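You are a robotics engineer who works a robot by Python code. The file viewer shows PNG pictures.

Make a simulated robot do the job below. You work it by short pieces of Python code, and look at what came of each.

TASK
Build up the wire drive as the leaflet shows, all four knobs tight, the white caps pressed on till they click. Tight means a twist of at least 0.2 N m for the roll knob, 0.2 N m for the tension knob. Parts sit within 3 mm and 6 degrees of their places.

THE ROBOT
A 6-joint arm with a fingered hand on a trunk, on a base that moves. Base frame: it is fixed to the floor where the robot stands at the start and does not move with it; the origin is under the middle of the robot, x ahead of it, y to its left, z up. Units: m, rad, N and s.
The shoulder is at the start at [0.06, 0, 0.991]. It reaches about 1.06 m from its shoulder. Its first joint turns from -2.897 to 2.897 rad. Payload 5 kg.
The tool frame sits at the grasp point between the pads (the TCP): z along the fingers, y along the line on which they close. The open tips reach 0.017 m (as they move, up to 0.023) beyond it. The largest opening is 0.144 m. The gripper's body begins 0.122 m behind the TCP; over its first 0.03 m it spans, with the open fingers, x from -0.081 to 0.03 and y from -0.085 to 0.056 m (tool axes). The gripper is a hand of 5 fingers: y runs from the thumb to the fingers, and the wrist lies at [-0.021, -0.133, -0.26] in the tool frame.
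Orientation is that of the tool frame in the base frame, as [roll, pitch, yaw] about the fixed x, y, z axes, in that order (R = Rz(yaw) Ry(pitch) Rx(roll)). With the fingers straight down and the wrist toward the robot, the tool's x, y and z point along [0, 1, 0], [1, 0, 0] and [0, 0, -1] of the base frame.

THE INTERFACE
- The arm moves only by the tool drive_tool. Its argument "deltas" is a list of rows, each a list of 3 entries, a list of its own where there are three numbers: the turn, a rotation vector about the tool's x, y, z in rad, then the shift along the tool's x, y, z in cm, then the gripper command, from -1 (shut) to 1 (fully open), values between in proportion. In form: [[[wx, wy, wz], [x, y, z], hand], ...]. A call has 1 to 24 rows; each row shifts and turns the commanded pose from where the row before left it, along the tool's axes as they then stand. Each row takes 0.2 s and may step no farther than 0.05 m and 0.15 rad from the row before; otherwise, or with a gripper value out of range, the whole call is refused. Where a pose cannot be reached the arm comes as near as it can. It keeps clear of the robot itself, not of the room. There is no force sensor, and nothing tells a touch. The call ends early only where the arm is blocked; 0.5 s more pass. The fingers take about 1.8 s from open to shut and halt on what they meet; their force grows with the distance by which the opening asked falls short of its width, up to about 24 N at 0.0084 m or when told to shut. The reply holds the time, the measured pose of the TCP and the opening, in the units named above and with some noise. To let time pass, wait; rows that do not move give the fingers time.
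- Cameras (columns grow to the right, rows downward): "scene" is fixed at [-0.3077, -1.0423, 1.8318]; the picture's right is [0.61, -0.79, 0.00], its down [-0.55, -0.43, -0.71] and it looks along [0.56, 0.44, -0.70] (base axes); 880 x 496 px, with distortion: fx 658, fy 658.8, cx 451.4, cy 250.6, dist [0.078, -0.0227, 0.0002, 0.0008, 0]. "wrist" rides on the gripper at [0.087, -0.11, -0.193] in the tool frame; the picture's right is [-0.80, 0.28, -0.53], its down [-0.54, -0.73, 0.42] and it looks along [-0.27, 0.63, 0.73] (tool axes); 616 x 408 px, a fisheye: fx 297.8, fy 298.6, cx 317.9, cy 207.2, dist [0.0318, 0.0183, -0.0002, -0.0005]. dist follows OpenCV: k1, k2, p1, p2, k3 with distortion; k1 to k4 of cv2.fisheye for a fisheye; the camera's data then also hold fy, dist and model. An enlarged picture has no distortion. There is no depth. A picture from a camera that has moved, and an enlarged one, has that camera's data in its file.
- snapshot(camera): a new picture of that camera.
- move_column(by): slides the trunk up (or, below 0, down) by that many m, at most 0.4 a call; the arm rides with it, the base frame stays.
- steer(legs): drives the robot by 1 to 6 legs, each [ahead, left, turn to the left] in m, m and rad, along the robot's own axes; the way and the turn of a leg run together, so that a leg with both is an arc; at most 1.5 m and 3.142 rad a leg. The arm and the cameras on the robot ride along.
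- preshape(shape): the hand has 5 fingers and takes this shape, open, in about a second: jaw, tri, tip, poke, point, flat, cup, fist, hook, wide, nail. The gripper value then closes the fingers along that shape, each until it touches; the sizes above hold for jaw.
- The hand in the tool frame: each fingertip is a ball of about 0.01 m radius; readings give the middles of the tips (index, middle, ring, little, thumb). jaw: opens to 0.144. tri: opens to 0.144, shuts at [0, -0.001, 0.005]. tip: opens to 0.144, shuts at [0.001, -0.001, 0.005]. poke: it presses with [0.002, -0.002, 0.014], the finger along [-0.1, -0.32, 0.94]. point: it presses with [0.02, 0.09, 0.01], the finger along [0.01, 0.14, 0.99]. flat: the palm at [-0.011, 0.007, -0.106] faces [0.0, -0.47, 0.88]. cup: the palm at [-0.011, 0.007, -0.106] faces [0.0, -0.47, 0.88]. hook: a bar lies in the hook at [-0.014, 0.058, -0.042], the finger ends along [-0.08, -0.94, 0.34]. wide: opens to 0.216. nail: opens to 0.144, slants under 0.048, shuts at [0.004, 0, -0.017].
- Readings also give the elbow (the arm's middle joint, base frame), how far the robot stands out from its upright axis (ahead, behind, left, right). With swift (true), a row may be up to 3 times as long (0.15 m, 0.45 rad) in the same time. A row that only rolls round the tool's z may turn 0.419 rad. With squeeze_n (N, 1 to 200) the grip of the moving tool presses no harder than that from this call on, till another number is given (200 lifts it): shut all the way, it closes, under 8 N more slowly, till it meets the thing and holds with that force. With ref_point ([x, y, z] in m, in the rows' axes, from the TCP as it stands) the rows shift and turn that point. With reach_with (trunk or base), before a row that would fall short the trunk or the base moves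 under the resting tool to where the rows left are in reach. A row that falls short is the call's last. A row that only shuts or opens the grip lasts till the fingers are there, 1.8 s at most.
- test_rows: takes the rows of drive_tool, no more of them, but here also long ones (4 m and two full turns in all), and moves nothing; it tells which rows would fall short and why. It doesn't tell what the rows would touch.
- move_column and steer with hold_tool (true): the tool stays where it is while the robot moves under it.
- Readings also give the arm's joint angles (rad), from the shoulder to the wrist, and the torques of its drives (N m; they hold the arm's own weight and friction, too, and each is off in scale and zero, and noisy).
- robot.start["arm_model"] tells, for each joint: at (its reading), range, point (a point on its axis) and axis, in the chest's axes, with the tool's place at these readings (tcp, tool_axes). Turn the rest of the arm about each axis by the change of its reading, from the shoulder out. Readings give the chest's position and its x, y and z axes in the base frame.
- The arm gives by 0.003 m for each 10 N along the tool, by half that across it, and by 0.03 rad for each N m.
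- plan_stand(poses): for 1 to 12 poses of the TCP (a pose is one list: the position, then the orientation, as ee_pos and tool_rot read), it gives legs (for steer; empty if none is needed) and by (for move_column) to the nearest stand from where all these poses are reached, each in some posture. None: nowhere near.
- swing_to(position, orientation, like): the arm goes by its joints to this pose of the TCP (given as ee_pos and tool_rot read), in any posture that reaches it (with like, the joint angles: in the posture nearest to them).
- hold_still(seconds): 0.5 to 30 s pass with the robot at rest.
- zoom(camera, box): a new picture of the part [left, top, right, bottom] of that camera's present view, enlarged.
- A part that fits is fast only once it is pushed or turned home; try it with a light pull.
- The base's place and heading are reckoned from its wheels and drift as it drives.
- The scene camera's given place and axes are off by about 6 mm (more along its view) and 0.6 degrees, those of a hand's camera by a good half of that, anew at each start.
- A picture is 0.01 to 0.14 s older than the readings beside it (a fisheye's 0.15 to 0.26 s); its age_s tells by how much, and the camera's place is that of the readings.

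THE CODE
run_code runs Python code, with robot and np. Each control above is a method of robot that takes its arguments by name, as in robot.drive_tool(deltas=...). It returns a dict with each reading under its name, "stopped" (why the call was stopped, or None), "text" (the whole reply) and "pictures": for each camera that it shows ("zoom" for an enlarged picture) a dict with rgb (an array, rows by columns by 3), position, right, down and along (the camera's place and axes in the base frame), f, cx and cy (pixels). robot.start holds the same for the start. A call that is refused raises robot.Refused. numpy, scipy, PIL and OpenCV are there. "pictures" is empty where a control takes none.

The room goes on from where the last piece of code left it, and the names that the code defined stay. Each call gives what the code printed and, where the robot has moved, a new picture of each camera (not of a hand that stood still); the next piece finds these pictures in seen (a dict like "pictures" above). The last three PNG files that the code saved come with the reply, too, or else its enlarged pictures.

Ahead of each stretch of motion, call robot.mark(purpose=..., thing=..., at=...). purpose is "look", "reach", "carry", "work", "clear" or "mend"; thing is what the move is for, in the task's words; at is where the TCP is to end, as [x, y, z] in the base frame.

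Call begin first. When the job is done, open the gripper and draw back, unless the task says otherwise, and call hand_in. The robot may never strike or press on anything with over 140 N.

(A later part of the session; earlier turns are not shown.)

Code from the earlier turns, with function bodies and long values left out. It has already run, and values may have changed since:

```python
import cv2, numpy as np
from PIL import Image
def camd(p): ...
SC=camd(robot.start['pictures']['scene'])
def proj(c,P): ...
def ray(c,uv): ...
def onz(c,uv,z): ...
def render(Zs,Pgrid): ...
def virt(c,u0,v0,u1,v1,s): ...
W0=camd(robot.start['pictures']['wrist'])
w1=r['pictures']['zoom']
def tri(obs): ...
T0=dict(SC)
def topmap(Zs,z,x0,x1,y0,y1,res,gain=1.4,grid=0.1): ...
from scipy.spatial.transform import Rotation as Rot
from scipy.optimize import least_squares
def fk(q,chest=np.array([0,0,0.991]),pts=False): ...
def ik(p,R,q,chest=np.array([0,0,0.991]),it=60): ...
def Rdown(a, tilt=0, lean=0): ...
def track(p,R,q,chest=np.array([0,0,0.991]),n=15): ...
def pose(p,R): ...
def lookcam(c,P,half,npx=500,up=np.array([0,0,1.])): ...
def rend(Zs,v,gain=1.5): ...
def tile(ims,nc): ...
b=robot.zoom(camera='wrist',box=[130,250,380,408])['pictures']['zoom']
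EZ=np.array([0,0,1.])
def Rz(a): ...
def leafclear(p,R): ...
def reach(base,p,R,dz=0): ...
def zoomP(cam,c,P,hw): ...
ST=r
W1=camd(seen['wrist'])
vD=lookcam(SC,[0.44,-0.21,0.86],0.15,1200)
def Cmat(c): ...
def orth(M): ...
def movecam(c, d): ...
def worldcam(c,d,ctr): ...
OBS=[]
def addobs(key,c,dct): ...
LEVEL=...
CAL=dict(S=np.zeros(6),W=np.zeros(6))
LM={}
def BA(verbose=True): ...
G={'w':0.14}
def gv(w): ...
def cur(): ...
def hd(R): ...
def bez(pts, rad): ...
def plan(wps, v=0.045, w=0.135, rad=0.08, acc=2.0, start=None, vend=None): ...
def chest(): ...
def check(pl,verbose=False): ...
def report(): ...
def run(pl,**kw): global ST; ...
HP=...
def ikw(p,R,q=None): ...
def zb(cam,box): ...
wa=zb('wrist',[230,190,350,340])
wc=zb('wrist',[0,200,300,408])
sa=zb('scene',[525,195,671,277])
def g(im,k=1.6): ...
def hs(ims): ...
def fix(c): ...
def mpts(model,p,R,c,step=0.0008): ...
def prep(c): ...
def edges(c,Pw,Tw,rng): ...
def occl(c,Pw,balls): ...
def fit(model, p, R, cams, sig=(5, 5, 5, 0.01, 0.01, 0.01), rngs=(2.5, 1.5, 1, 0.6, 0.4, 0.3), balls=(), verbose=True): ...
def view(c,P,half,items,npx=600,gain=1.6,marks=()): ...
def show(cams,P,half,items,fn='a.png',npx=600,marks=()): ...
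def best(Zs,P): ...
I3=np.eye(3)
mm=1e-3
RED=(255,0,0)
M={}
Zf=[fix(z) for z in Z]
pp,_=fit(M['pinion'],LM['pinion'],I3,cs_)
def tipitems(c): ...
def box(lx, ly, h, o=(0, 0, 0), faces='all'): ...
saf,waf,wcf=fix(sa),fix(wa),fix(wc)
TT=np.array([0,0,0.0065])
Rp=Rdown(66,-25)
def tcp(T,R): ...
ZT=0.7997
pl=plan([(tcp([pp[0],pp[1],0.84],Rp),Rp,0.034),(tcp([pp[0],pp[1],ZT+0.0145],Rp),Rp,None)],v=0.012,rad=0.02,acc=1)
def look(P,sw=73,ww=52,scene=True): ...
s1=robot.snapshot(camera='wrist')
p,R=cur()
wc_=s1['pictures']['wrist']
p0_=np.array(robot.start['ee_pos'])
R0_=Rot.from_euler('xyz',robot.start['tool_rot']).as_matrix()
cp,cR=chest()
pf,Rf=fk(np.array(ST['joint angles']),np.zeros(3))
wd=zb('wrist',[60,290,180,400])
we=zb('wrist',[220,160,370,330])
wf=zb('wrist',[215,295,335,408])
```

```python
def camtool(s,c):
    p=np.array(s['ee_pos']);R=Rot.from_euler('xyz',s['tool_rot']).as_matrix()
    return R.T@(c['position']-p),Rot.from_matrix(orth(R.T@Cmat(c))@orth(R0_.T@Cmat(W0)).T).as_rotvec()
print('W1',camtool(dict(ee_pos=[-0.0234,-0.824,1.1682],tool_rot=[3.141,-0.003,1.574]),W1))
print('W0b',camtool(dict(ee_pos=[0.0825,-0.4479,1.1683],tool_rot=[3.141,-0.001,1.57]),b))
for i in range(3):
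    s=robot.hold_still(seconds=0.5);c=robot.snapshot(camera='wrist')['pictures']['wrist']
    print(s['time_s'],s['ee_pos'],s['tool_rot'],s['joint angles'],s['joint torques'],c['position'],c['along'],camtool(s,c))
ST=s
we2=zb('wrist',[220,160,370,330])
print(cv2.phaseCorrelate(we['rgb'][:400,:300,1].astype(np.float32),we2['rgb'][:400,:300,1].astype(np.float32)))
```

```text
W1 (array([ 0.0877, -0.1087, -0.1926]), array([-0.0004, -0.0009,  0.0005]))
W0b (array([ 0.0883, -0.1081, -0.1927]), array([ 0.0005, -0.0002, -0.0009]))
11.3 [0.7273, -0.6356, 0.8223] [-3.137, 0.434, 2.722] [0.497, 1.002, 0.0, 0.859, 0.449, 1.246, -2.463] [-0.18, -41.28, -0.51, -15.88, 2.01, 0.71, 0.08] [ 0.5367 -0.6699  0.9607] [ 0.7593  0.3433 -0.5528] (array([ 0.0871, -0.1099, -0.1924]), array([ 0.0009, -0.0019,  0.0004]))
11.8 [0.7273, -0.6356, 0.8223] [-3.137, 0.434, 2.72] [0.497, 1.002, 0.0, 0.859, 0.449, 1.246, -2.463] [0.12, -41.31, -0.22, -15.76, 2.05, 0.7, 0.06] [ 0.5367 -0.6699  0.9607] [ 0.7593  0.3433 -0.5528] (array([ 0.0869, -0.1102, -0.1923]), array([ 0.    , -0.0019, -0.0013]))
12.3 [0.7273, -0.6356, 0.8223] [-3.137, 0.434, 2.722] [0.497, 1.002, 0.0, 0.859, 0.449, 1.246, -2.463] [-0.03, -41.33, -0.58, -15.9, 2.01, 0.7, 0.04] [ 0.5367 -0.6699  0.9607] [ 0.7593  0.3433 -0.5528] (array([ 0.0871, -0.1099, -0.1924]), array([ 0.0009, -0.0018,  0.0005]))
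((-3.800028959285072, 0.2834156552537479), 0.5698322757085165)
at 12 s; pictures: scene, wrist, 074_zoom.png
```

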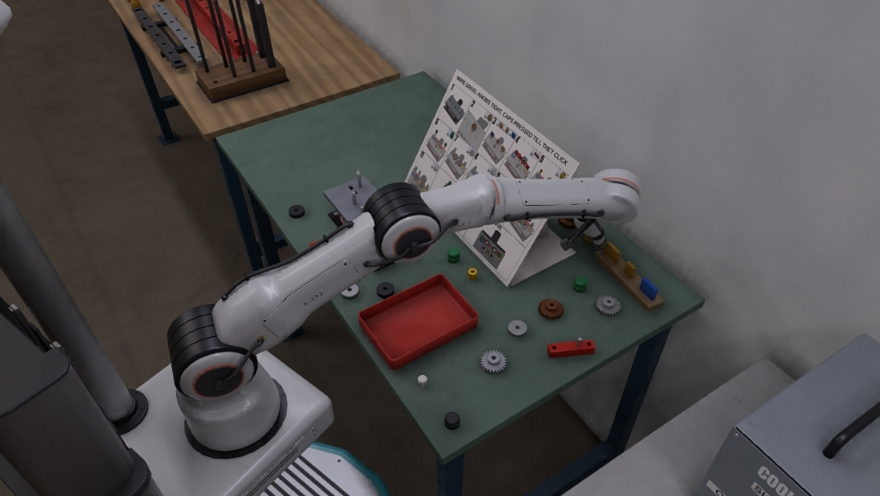

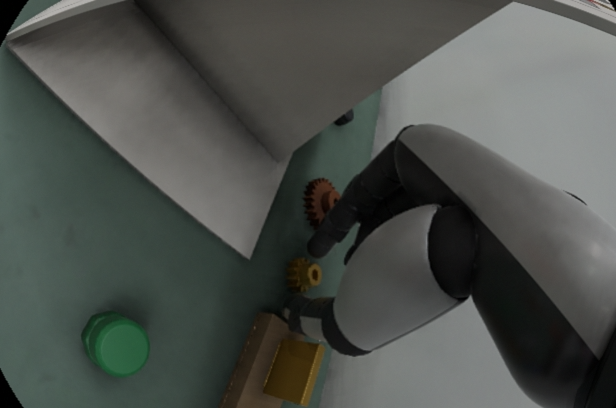

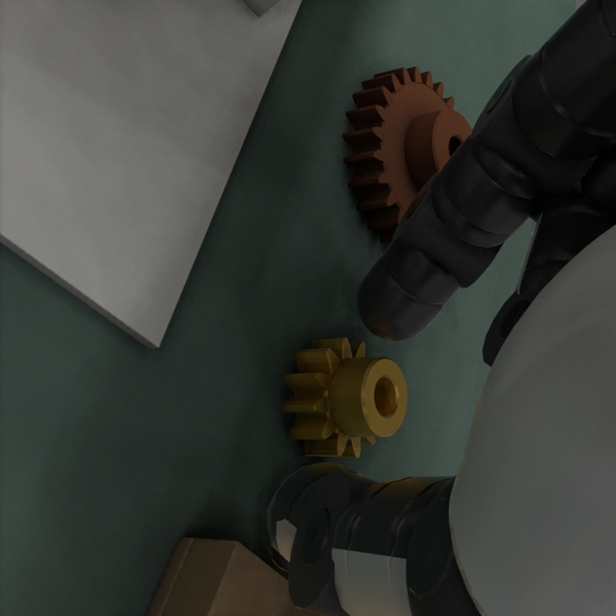

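```python
MP=np.array([0.0871,-0.1099,-0.1925])
MR=orth(np.mean([Rot.from_euler('xyz',e).as_matrix().T@Cmat(cc) for e,cc in [([-3.137,0.434,2.7213],c),([-3.137,0.434,2.7213],c),([-3.141,-0.001,1.572],W0),([3.141,-0.003,1.574],W1),([3.141,-0.001,1.57],b)]],0))
WC={'c':camd(c)}
def cur():
    c=WC['c'];R=orth(Cmat(c))@MR.T
    return c['position']-R@MP,R
def settle(t=0.5):
    global ST
    st=ST['stopped'];ST=robot.hold_still(seconds=t);ST['stopped']=st
    WC['c']=camd(robot.snapshot(camera='wrist')['pictures']['wrist'])
def run(pl,hold=0.5,**kw):
    global ST
    rows=pl['rows']
    for i in range(0,len(rows),24):
        ST=robot.drive_tool(deltas=rows[i:i+24],**kw)
        if ST['stopped']: print(ST['text']);break
    G['w']=pl['w']
    if hold: settle(hold)
    else: WC['c']=camd(robot.snapshot(camera='wrist')['pictures']['wrist'])
    report();p,R=cur()
    print(' err mm',((p-pl['P'][-1])*1000).round(1),'rot',Rot.from_matrix(R@pl['R'][-1].T).as_rotvec().round(4),'ee-cam',((np.array(ST['ee_pos'])-p)*1000).round(1),'tq',ST['joint torques'])
def look(P,sw=73,ww=52,scene=True):
    o=[fix(zoomP('wrist',fix(WC['c']),P,ww))]
    if scene:o.append(fix(zoomP('scene',fix(SC),P,sw)))
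    return o
cs_=look(pp)
p3,_=fit(M['pinion'],pp+[0,0,0.002],I3,cs_[:1],sig=(20,20,20,.01,.01,.01))
p2,_=fit(M['pinion'],pp,I3,[waf],sig=(20,20,20,.01,.01,.01))
M['green']=[('c',12.6*mm,-1*mm,'back'),('s',13*mm,-2*mm,-12*mm),('c',13*mm,-13*mm,'front')]
wd=fix(zb('wrist',[60,290,180,400]))
pg,_=fit(M['green'],LM['green2'],I3,[wd,best(Zf,LM['green2'])])
Image.fromarray(np.hstack([view(cs_[0],p3-[0,0,.01],0.03,[(M['pinion'],p3,I3,RED)]+tipitems(cs_[0]))]+[view(c,pg-[0,0,.01],0.03,[(M['green'],pg,I3,RED)]) for c in (wd,best(Zf,pg))])).save('a.png')
report()
```

```text
fit [ 0.7299 -0.6394  0.8224] d mm [-0.92 -0.96  0.77] deg [ 0. -0.  0.] inl [0.74]
fit [ 0.7308 -0.6384  0.8196] d mm [-0.04 -0.02 -0.06] deg [ 0. -0. -0.] inl [0.72]
fit [ 0.5886 -0.6941  0.8274] d mm [ 2.15 -0.4  -0.58] deg [-0.  0.  0.] inl [0.88, 0.52]
t 12.3 p [ 0.7275 -0.6358  0.8223] hd 65.8 zaxis [ 0.3826 -0.1764 -0.9069] w 0.0331 idx [-0.0001  0.0273  0.0064] thumb [-0.0003 -0.0293  0.0046] stopped None
at 12 s; pictures: a.png
```

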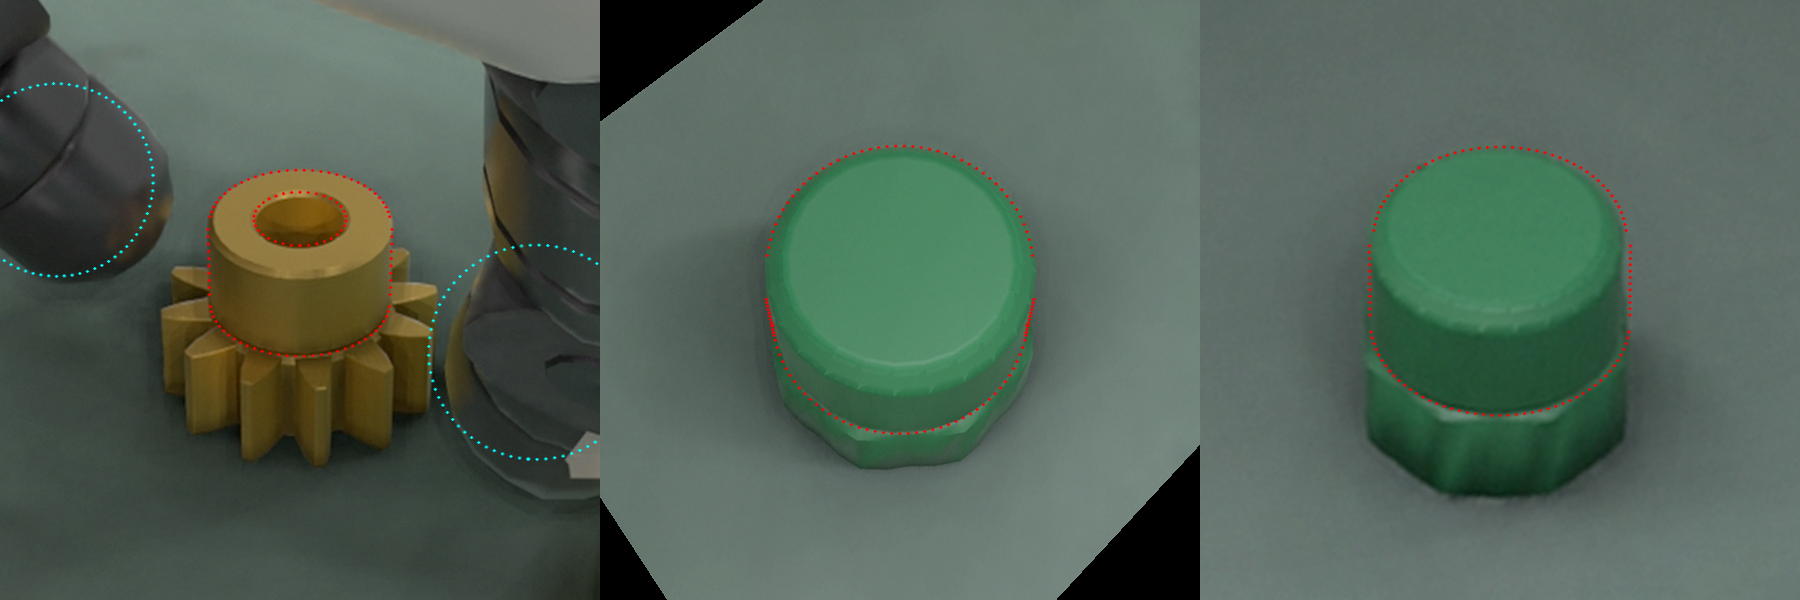

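```python
def nudge(d,n=1,w=None,rot=None,**kw):
    # straight relative move in base axes (m), optional turn (rotation vector, base axes)
    p,R=cur();d=np.array(d,float);rot=np.zeros(3) if rot is None else np.array(rot,float);w=G['w'] if w is None else w
    rows=[];Rk=R
    for i in range(n):
        rows.append([(Rk.T@rot/n).tolist(),(100*Rk.T@d/n).tolist(),gv(w)]);Rk=Rot.from_rotvec(rot/n).as_matrix()@Rk
    run(dict(rows=rows,P=[p+d],R=[Rk],w=w),**kw)
nudge([0.0008,-0.0006,-0.003],2)
cs_=look(p3)
fit(M['pinion'],p3,I3,cs_[:1],sig=(20,20,20,.01,.01,.01))
Image.fromarray(np.hstack([view(c,p3-[0,0,.01],0.045,tipitems(c)+[(M['pinion'],p3,I3,RED)],800) for c in cs_])).save('a.png')
```

```text
t 13.7 p [ 0.7275 -0.6351  0.8182] hd 65.9 zaxis [ 0.3821 -0.1759 -0.9072] w 0.0331 idx [-0.0001  0.0273  0.0064] thumb [-0.0003 -0.0293  0.0046] stopped None
 err mm [-0.9  1.4 -1.2] rot [0.     0.0008 0.0013] ee-cam [-0.1 -1.4 -0.1] tq [-0.11, -41.2, -0.46, -16.01, 2.03, 0.73, 0.07]
fit [ 0.7295 -0.6381  0.8211] d mm [-0.44  1.27 -1.3 ] deg [ 0. -0.  0.] inl [0.78]
at 14 s; pictures: scene, wrist, a.png
```

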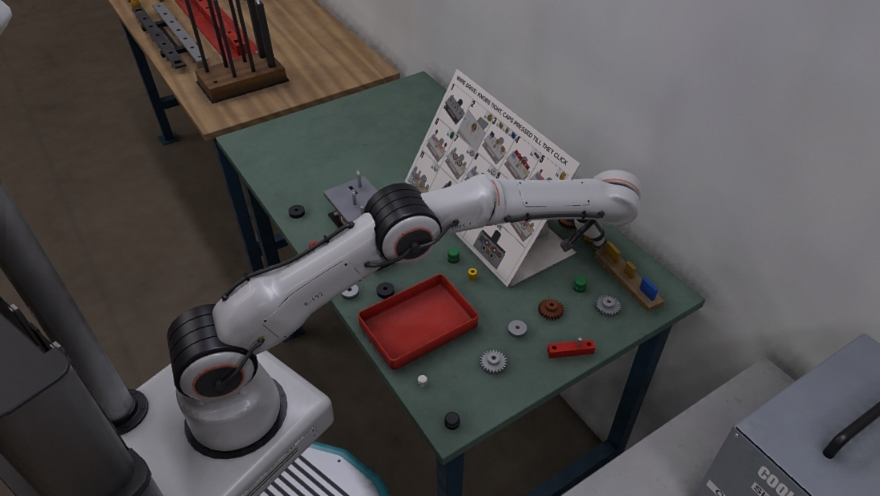

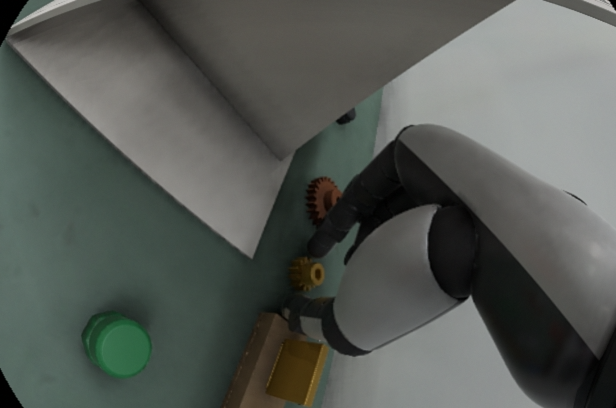

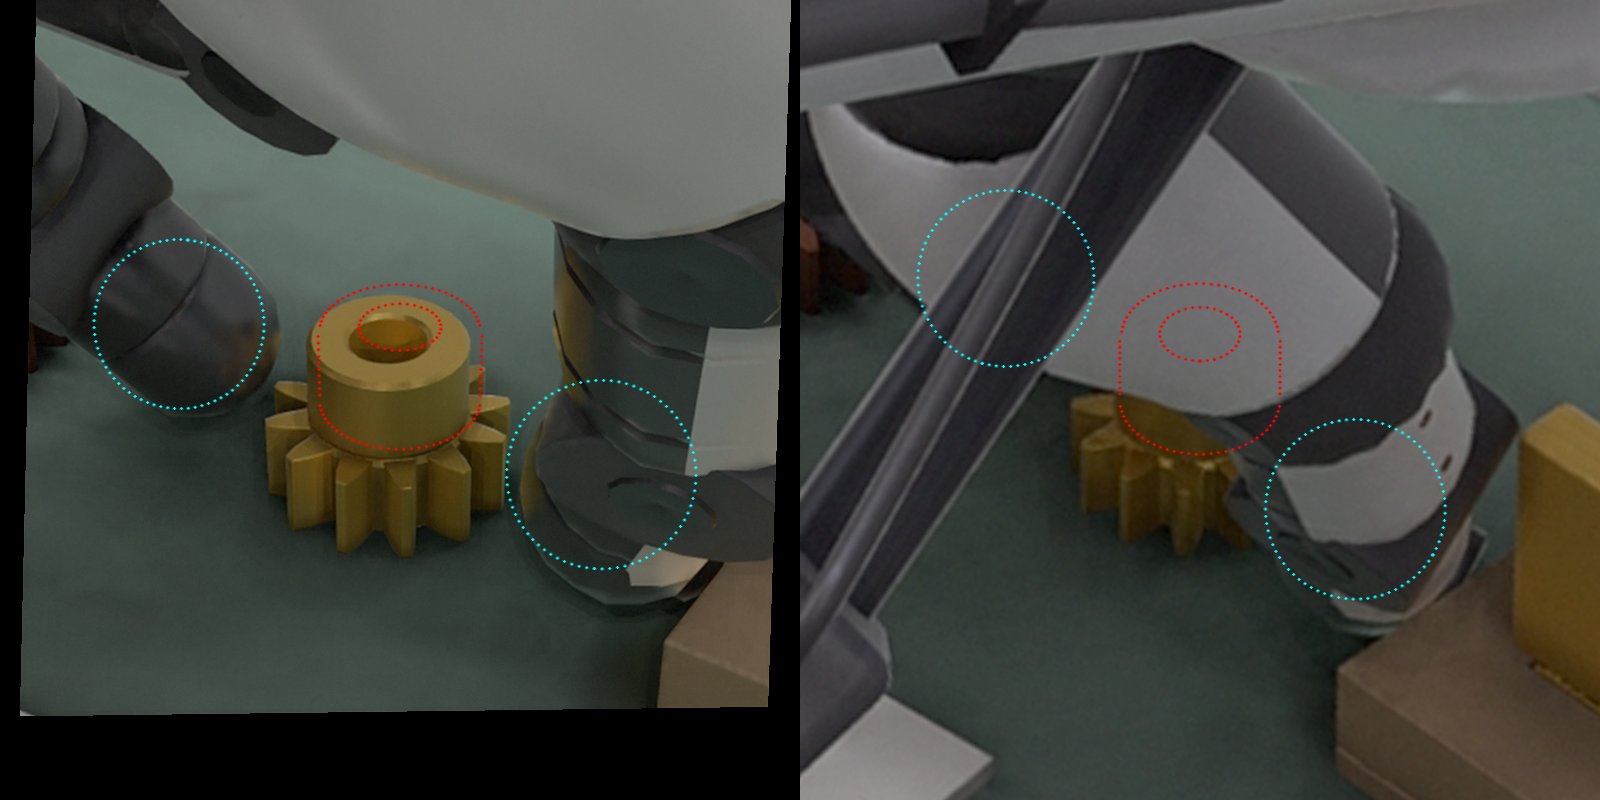

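```python
def intool(P):
    p,R=cur();return R.T@(np.array(P)-p)
def relT(P):
    p,R=cur();return (np.array(P)-(p+R@TT))*1000
pa,_=fit(M['pinion'],p3,I3,cs_[:1],sig=(20,20,20,.01,.01,.01),verbose=False);print(relT(pa))
nudge([0,0,-0.0025],2)
cs_=look(p3)
pa,_=fit(M['pinion'],p3,I3,cs_[:1],sig=(20,20,20,.01,.01,.01));print(relT(pa))
Image.fromarray(np.hstack([view(c,p3-[0,0,.01],0.045,tipitems(c)+[(M['pinion'],pa,I3,RED)],800) for c in cs_])).save('a.png')
```

```text
[-0.4789 -1.8711  8.8553]
t 14.7 p [ 0.7278 -0.6348  0.8173] hd 65.8 zaxis [ 0.3829 -0.1767 -0.9067] w 0.0335 idx [-0.0001  0.0273  0.0064] thumb [-0.0003 -0.0293  0.0046] stopped None
 err mm [0.4 0.3 1.7] rot [-0.0005 -0.001  -0.0009] ee-cam [ 0.1 -1.2  0.1] tq [-0.32, -38.46, -0.57, -14.44, 1.76, 0.54, 0.08]
fit [ 0.7292 -0.6384  0.8211] d mm [-0.68  1.01 -1.3 ] deg [ 0. -0.  0.] inl [0.77]
[-1.1047 -2.3682  9.6803]
at 15 s; pictures: scene, wrist, a.png
```

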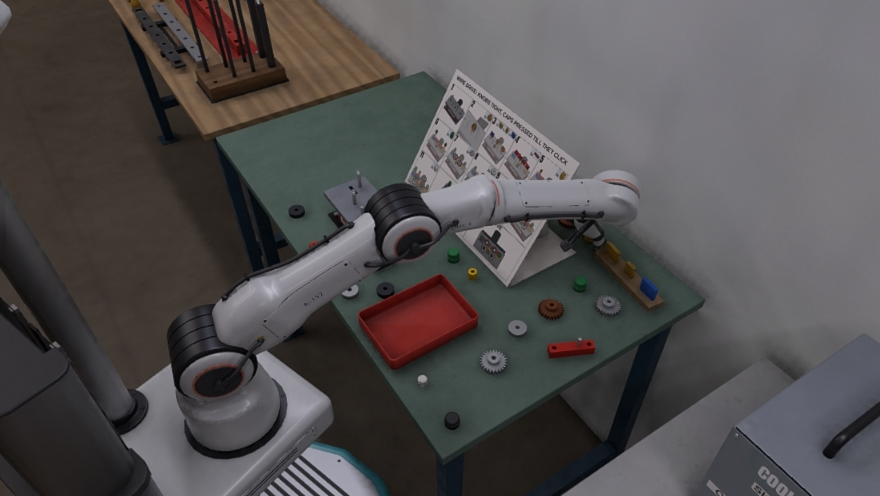

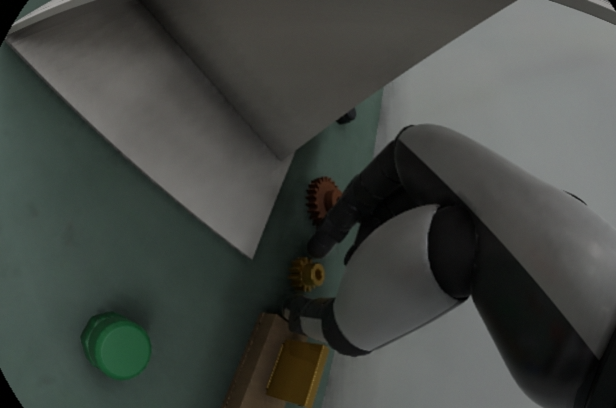

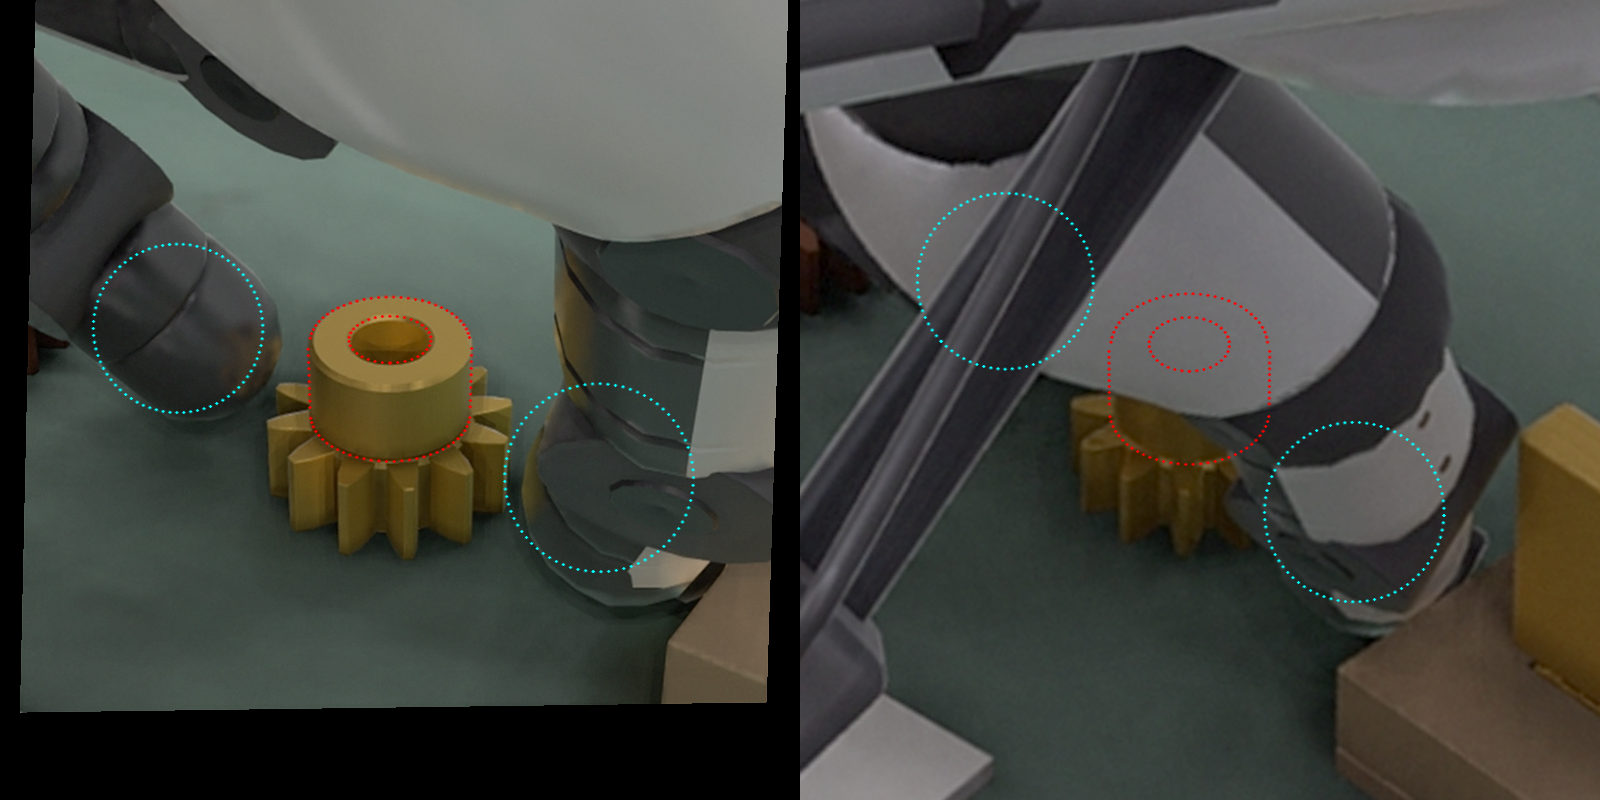

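```python
ZT=0.8011
def grip(w,n=None,hold=0.5):
    kw={} if n is None else dict(squeeze_n=n)
    nudge([0,0,0],1,w=w,hold=hold,**kw)
grip(0,12)
cs_=look(p3)
pa,Ra=fit(M['pinion'],pa,I3,cs_[:1],sig=(5,5,2,3,3,.01));print(relT(pa))
Image.fromarray(np.hstack([view(c,p3-[0,0,.01],0.045,tipitems(c)+[(M['pinion'],pa,Ra,RED)],800) for c in cs_])).save('a.png')
```

```text
t 15.9 p [ 0.7288 -0.6336  0.8186] hd 65.8 zaxis [ 0.3851 -0.1755 -0.906 ] w 0.019 idx [0.0014 0.018  0.0069] thumb [-0.0011 -0.0197  0.0036] stopped None
 err mm [0.9 1.3 1.2] rot [ 0.0014 -0.0025 -0.    ] ee-cam [-0.8 -1.   0.6] tq [0.72, -36.11, -0.64, -12.59, 0.69, 0.38, 0.17]
fit [ 0.7296 -0.6396  0.8212] d mm [ 0.38 -1.27  0.05] deg [ 0.37 -1.23  0.  ] inl [0.75]
[-1.6799 -4.9345  8.5124]
at 16 s; pictures: scene, wrist, a.png
```

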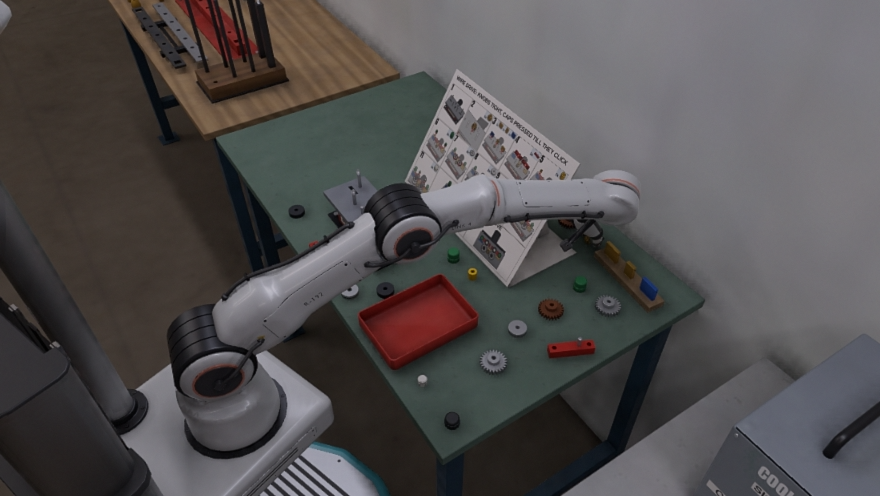

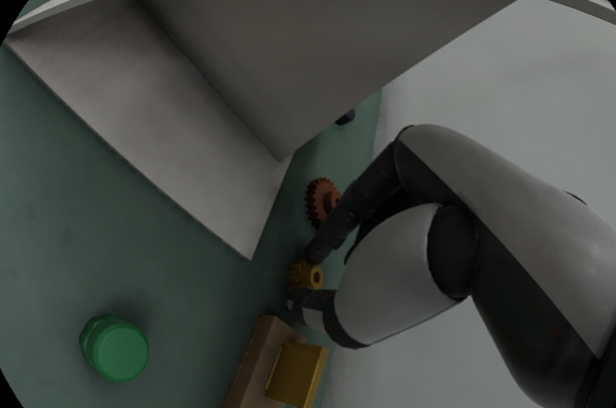

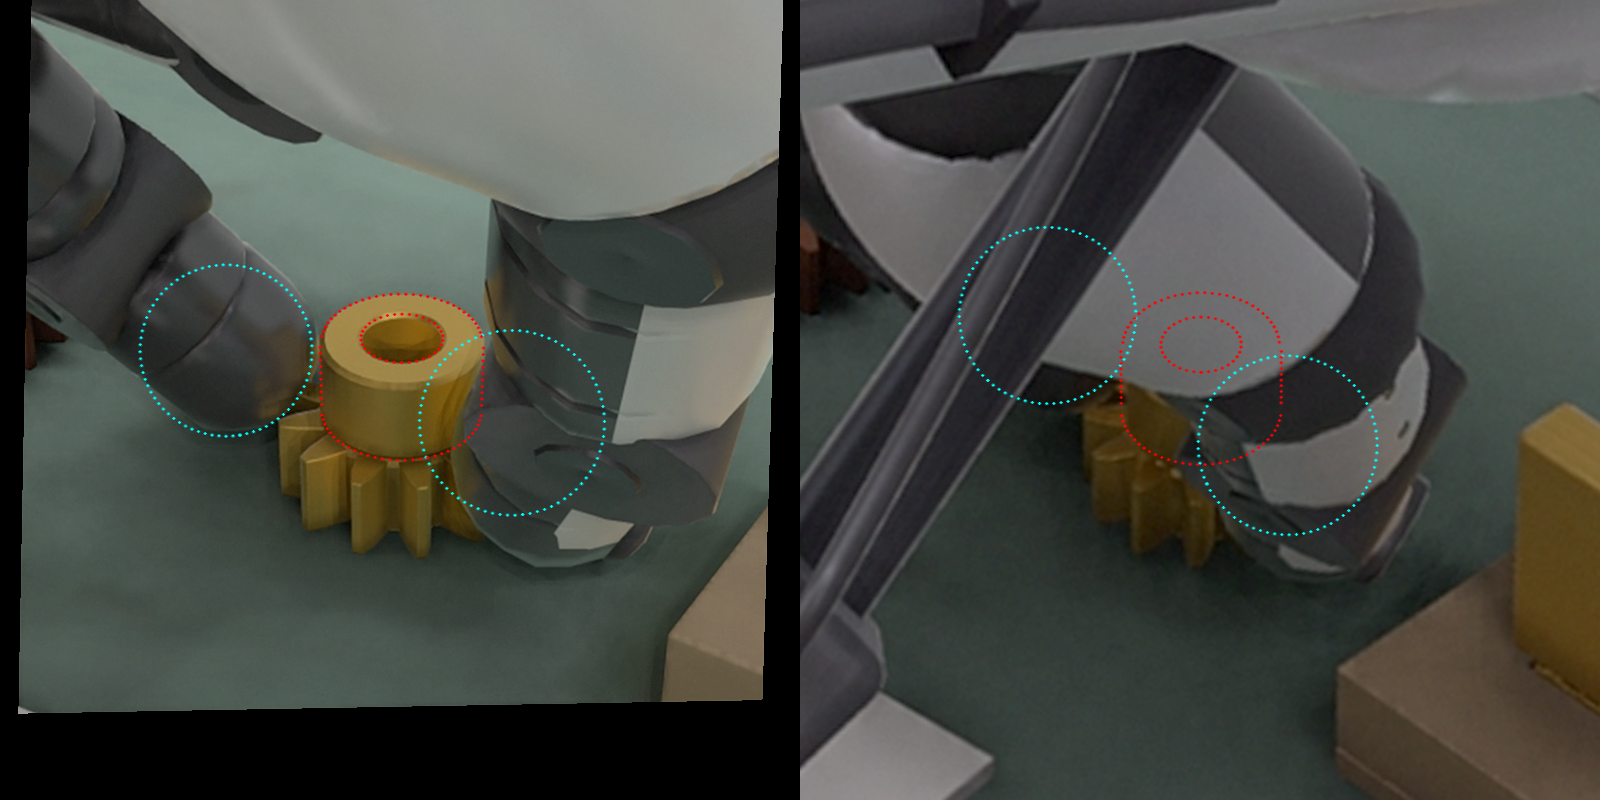

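```python
def profile(fn='a.png'):
    p,R=cur();z=fix(zb('wrist',[250,110,480,400]))
    ys=np.arange(-0.09,0.09,0.0002);zs=np.arange(-0.13,0.04,0.0002);Y,Zz=np.meshgrid(ys,zs)
    im=render([z],p+np.stack([0*Y,Y,Zz],-1)@R.T);im=(255*(im/255.)**0.6).astype(np.uint8)
    for y in np.arange(-0.08,0.09,0.02): u=int((y+0.09)/0.0002);cv2.line(im,(u,0),(u,850),(255,255,0),1);cv2.putText(im,'%d'%round(y*1000),(u+2,12),0,0.5,(255,255,0))
    for y in np.arange(-0.12,0.04,0.02): u=int((y+0.13)/0.0002);cv2.line(im,(0,u),(900,u),(255,255,0),1);cv2.putText(im,'%d'%round(y*1000),(2,u-2),0,0.5,(255,255,0))
    Image.fromarray(im).save(fn)
profile()
print(intool(pa),intool(pa-[0,0,0.02]))
```

```text
[-0.004  -0.0052 -0.001 ] [ 0.0044 -0.0052  0.0171]
at 16 s; pictures: a.png
```

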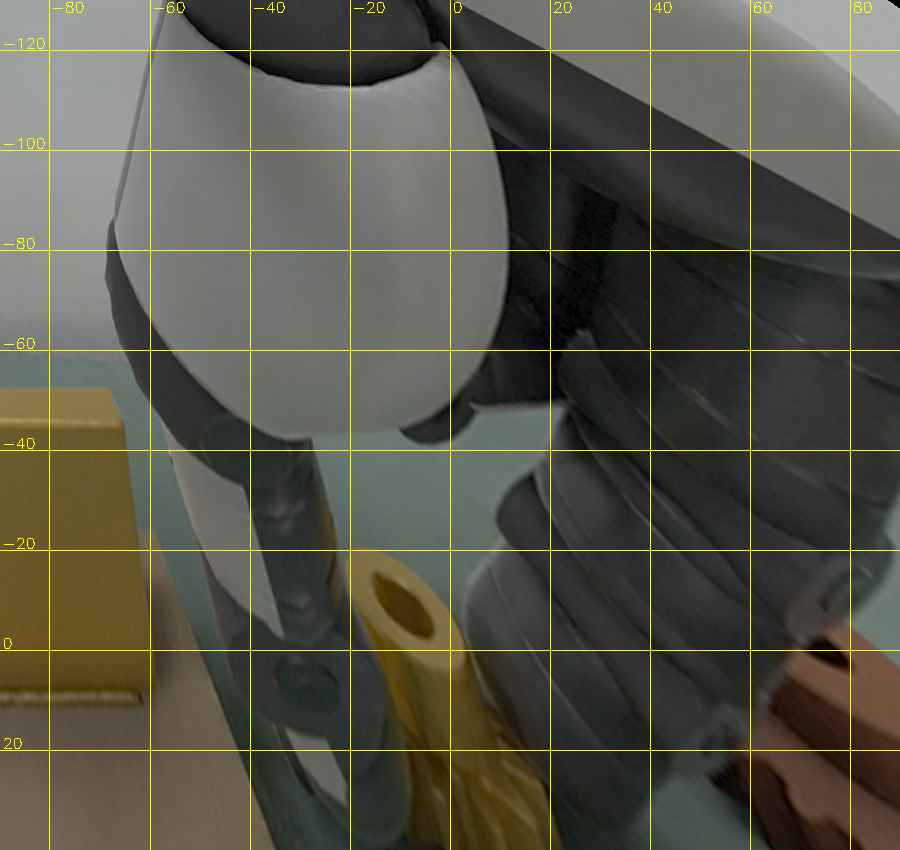

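```python
HP['tip']=([0,0.005,0.008],0.022)
p,R=cur();HELD=(intool(pa),R.T@I3)   # top middle and axes of the part in the tool frame
def tcp_for(Ptop,Rt): return np.array(Ptop,float)-Rt@HELD[0]
Rd=Rz(-30-hd(R))@R
tgt=tcp_for(LM['pin']+[0,0,0.02+0.028],Rd)
pl=plan([(p+[0,0,0.04],None,None),(p+[-0.02,-0.055,0.085],None,None),([0.55,-0.76,0.94],Rz(-10)@R,None),([0.39,-0.56,0.975],Rz(-55)@R,None),([0.40,-0.30,0.965],Rd,None),(tgt,Rd,None)],rad=0.12,v=0.042)
ok=check(pl)
if ok:
    robot.mark(purpose='carry',thing='pinion',at=tgt.tolist());run(pl)
```

```text
rows 23 ikerr 0.0000 maxdq 0.64 sv 0.045 q [-0.61  0.22  0.    1.81 -1.25  1.54  0.83] leaf ('w2', np.float64(0.022)) | every row is in reach
fingertips at the last pose, as now bent (base frame): [[0.446, -0.245, 0.929], [0.435, -0.215, 1.003], [0.424, -0.227, 1.024], [0.418, -0.236, 1.039], [0.412, -0.226, 0.932]]
t 21.9 p [ 0.4346 -0.2313  0.932 ] hd -29.8 zaxis [-0.2135 -0.3635 -0.9068] w 0.0 idx [0.0018 0.006  0.0061] thumb [ 0.     -0.0088  0.0038] stopped None
 err mm [ 2.9  0.9 -4.9] rot [0.0029 0.0013 0.0038] ee-cam [-2.6 -1.3  2.4] tq [0.1, -24.53, -0.28, -13.92, -2.39, -0.28, 0.11]
at 22 s; pictures: scene, wrist
```

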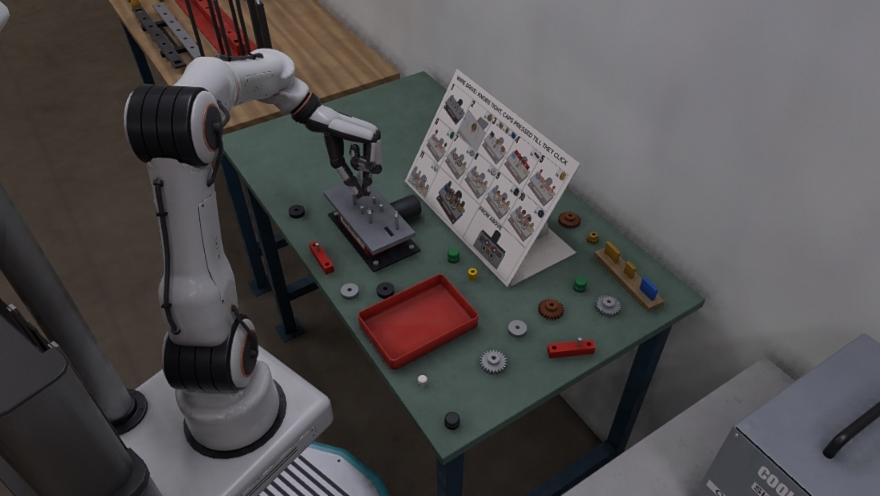

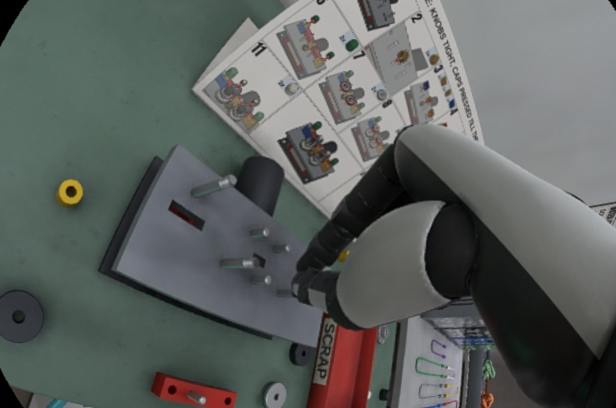

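```python
W4=dict(WC['c'])
wa=zb('wrist',[90,130,330,370]);wb=zb('wrist',[165,165,305,305]);wc=zb('wrist',[0,150,250,408])
sa=zb('scene',[290,130,436,212]);sp=zb('scene',[520,195,666,277])
Image.fromarray(g(hs([wa['rgb'],wb['rgb'],wc['rgb']]))).save('a.png')
p,R=cur();saf=fix(sa)
ys=np.arange(-0.09,0.09,0.0002);zs=np.arange(-0.13,0.04,0.0002);Y,Zz=np.meshgrid(ys,zs)
im=render([saf],p+np.stack([0*Y,Y,Zz],-1)@R.T);im=(255*(im/255.)**0.6).astype(np.uint8)
for y in np.arange(-0.08,0.09,0.02): u=int((y+0.09)/0.0002);cv2.line(im,(u,0),(u,850),(255,255,0),1);cv2.putText(im,'%d'%round(y*1000),(u+2,12),0,0.5,(255,255,0))
for y in np.arange(-0.12,0.04,0.02): u=int((y+0.13)/0.0002);cv2.line(im,(0,u),(900,u),(255,255,0),1);cv2.putText(im,'%d'%round(y*1000),(2,u-2),0,0.5,(255,255,0))
Image.fromarray(hs([im,view(saf,p,0.04,tipitems(saf),850)])).save('b.png')
Image.fromarray(view(fix(sp),pa,0.04,[(M['pinion'],pa,I3,RED)],600)).save('c.png')
```

```text
at 22 s; pictures: a.png, b.png, c.png
```

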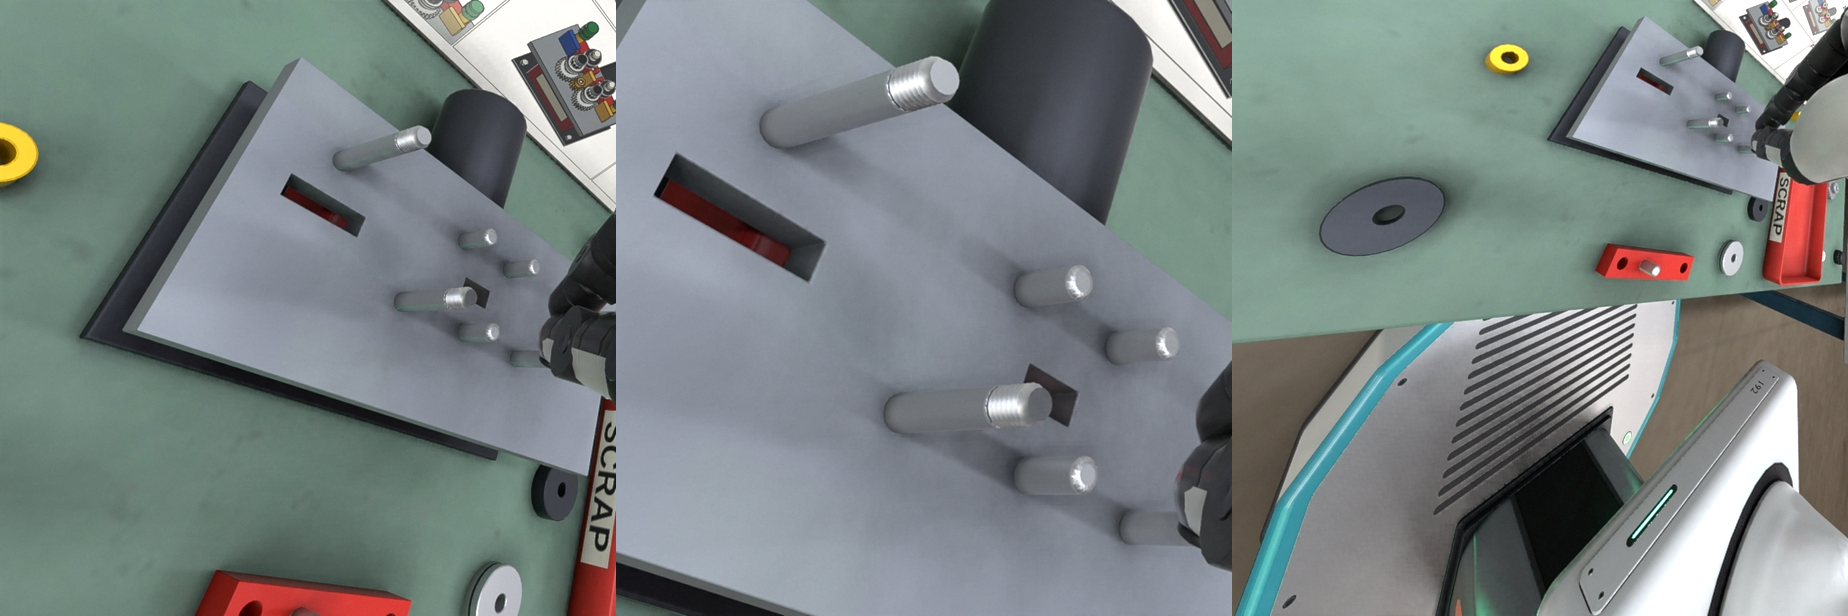

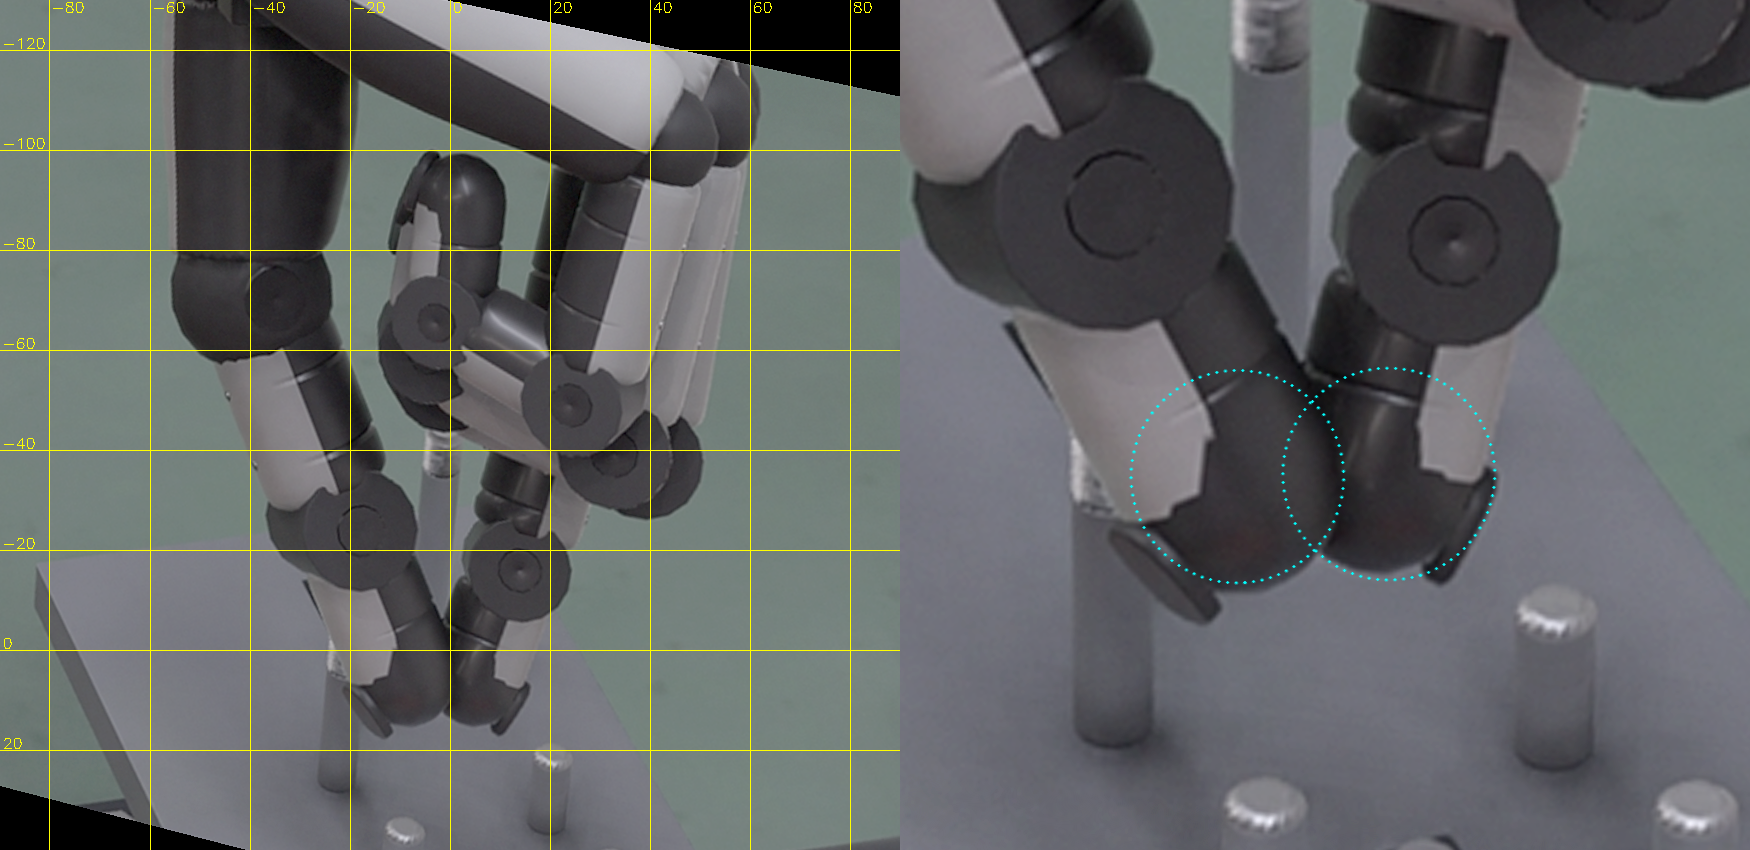

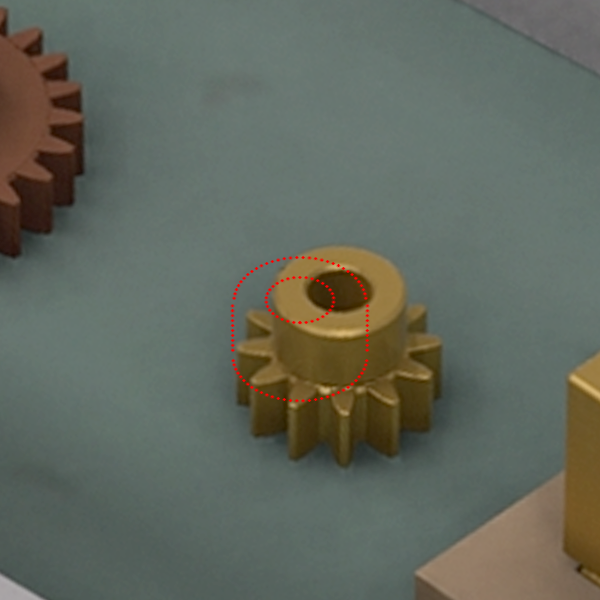

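```python
addobs('W4',wa,dict(FL=(138,330),BL=(301,58),FR=(588,476),press1=(562,490),roll1=(499,603)))
addobs('W4',wb,dict(tensL=(328,78),pivL=(464,283),pivR=(552,343),rollL=(424,404),pin=(469,475),sL1=(60,152),sL2=(38,195),sL4=(210,241),sM1=(414,364),sM2=(462,393)))
addobs('W4',wc,dict(sleeve2=(276,58),press2=(157,214),a1pin=(422,270),a1hole=(455,268)))
addobs('S',vD,dict(sL1=(543,335),sL2=(513,343),sL4=(592,408),sM1=(685,544),sM2=(711,588)))
addobs('W0',w1,dict(sleeve2=(112,154)))
OBS[:]=[o for o in OBS if not(o[0]=='W1' and o[2] in('sR2','sR4'))]
LEVEL[0]+=['sL1','sL2','sL4','sM1','sM2']
import inspect
src='''
def BA(verbose=True):
    names=sorted({o[2] for o in OBS});names=[n for n in names if len({o[0] for o in OBS if o[2]==n})>1]
    keys=sorted({o[0] for o in OBS}-{'S'});ob=[o for o in OBS if o[2] in names]
    P0=np.array([tri([(o[1],o[3]) for o in ob if o[2]==n])[0] for n in names])
    ni={n:i for i,n in enumerate(names)};K=len(keys);grp={}
    for k,c,n,uv in ob:
        gk=(k,tuple(np.round(np.r_[c['position'],c['along'],c['right']],5)));gg=grp.setdefault(gk,[c,[],[]]);gg[1].append(ni[n]);gg[2].append(Cmat(c).T@ray(c,uv)[0])
    def f(x,det=False):
        S=x[:6];W=x[6:12];V=x[12:12+6*K].reshape(K,6);P=x[12+6*K:].reshape(-1,3);res=[];D=[]
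        for (k,_),(c,ii,dd) in grp.items():
            if k=='S': cc=worldcam(c,S,SC['position']);sg=0.0003
            else: cc=worldcam(movecam(c,W),V[keys.index(k)],c['position']);sg=0.001
            v=P[ii]-cc['position'];dist=np.linalg.norm(v,axis=1,keepdims=True);e=v/dist-np.array(dd)@Cmat(cc).T
            res.append((e/sg).ravel())
            if det: D+=[(k,names[i],np.linalg.norm(ee)*ds*1000) for i,ee,ds in zip(ii,e,dist[:,0])]
        res.append(S/np.r_[[0.008]*3,[0.008]*3]);res.append(W/np.r_[[0.0025]*3,[0.005]*3])
        for k,v in zip(keys,V): res.append(v/(np.r_[0.008,0.008,0.0012,0.002,0.002,0.008] if k=='W0' else np.r_[[0.0012]*3,[0.0025]*3]))
        for g in LEVEL:
            z=np.array([P[ni[n],2] for n in g if n in ni])
            if len(z)>1: res.append((z-z.mean())/0.0002)
        res.append([(P[ni['pinion'],2]-0.8211)/0.001,(P[ni['gear1'],2]-P[ni['roll1'],2]-0.008)/0.0007])
        return D if det else np.concatenate(res)
    s=least_squares(f,np.r_[np.zeros(12+6*K),P0.ravel()],loss='soft_l1',x_scale=0.001)
    x=s.x;CAL['S']=x[:6];CAL['W']=x[6:12];CAL['V']=dict(zip(keys,x[12:12+6*K].reshape(K,6)))
    LM.update(zip(names,x[12+6*K:].reshape(-1,3)))
    if verbose:
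        print('S',CAL['S'],'W',CAL['W']);[print(k,v) for k,v in CAL['V'].items()]
        D=f(x,True);print('rms mm',np.sqrt(np.mean([d[2]**2 for d in D])),[(d[0],d[1],round(d[2],1)) for d in sorted(D,key=lambda d:-d[2])[:6]])
'''
exec(src);BA()
eu=LM['FR']-LM['FL']+LM['BR']-LM['BL'];eu[2]=0;eu/=np.linalg.norm(eu);RD=np.c_[eu,np.cross(EZ,eu),EZ]
PD=LM['pin'].copy();PD[2]=LM['FL'][2]
print(hd(RD),PD)
for n in ('FL','BL','BR','FR','tensL','tensR','rollL','rollR','pivL','pivR','pin','sL1','sL2','sL4','sM1','sM2','sR1','sR3'):print(n,(RD.T@(LM[n]-PD)*1000).round(1))
for n in ('pinion','gear1','gear2','roll1','sleeve1','sleeve2','cap1','knob1','green2','a1pin','a1hole','bFL'):print(n,LM[n])
```

```text
S [-0.006  -0.0058  0.0044 -0.0085 -0.0019  0.0046] W [ 0.003  -0.0003  0.0063  0.0008 -0.0018  0.    ]
W0 [ 0.0002 -0.0078  0.0002  0.0018  0.0001 -0.0004]
W1 [-0.0003  0.0008 -0.0001 -0.002   0.0007  0.0015]
W2 [ 0.0005  0.0004 -0.0004  0.0006 -0.0003 -0.0009]
W4 [-0.     -0.0011  0.0007 -0.0003 -0.0003  0.0003]
rms mm 0.4560741082686713 [('W0', 'press2', np.float64(1.8)), ('W0', 'a1hole', np.float64(1.4)), ('W0', 'sleeve2', np.float64(1.3)), ('W0', 'press1', np.float64(1.1)), ('W1', 'pinion', np.float64(1.1)), ('W1', 'bBR', np.float64(1.0))]
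-18.37070668346372 [ 0.4278 -0.2294  0.8709]
FL [-115.  -40.    0.]
BL [-115.1   64.9   -0. ]
BR [115.5  64.9  -0. ]
FR [115.9 -40.    0. ]
tensL [-83.9  38.3  48.2]
tensR [84.6 38.2 48.2]
rollL [-36.3   0.   40.4]
rollR [37.2  0.  40.4]
pivL [-16.   38.1  17.7]
pivR [15.8 38.3 17.8]
pin [ 0.   0.  18.9]
sL1 [-98.6  23.7  -0. ]
sL2 [-98.4  14.9  -0. ]
sL4 [-65.9  23.7   0. ]
sM1 [-8.  23.5 -0. ]
sM2 [ 8.9 23.3 -0.1]
sR1 [66.4 15.2 -0. ]
sR3 [98.6 23.6 -0. ]
pinion [ 0.7329 -0.6363  0.8208]
gear1 [ 0.5807 -0.7638  0.821 ]
gear2 [ 0.3215 -0.6616  0.8211]
roll1 [ 0.2816 -0.3232  0.8124]
sleeve1 [ 0.4774 -0.4964  0.819 ]
sleeve2 [ 0.4798 -0.0759  0.8204]
cap1 [ 0.2075 -0.5826  0.8118]
knob1 [ 0.1776 -0.6757  0.813 ]
green2 [ 0.5901 -0.6918  0.8274]
a1pin [ 0.3177 -0.1948  0.8403]
a1hole [ 0.2987 -0.2428  0.8229]
bFL [ 0.4261 -0.1111  0.8046]
at 22 s; pictures: none, as the robot has not moved
```

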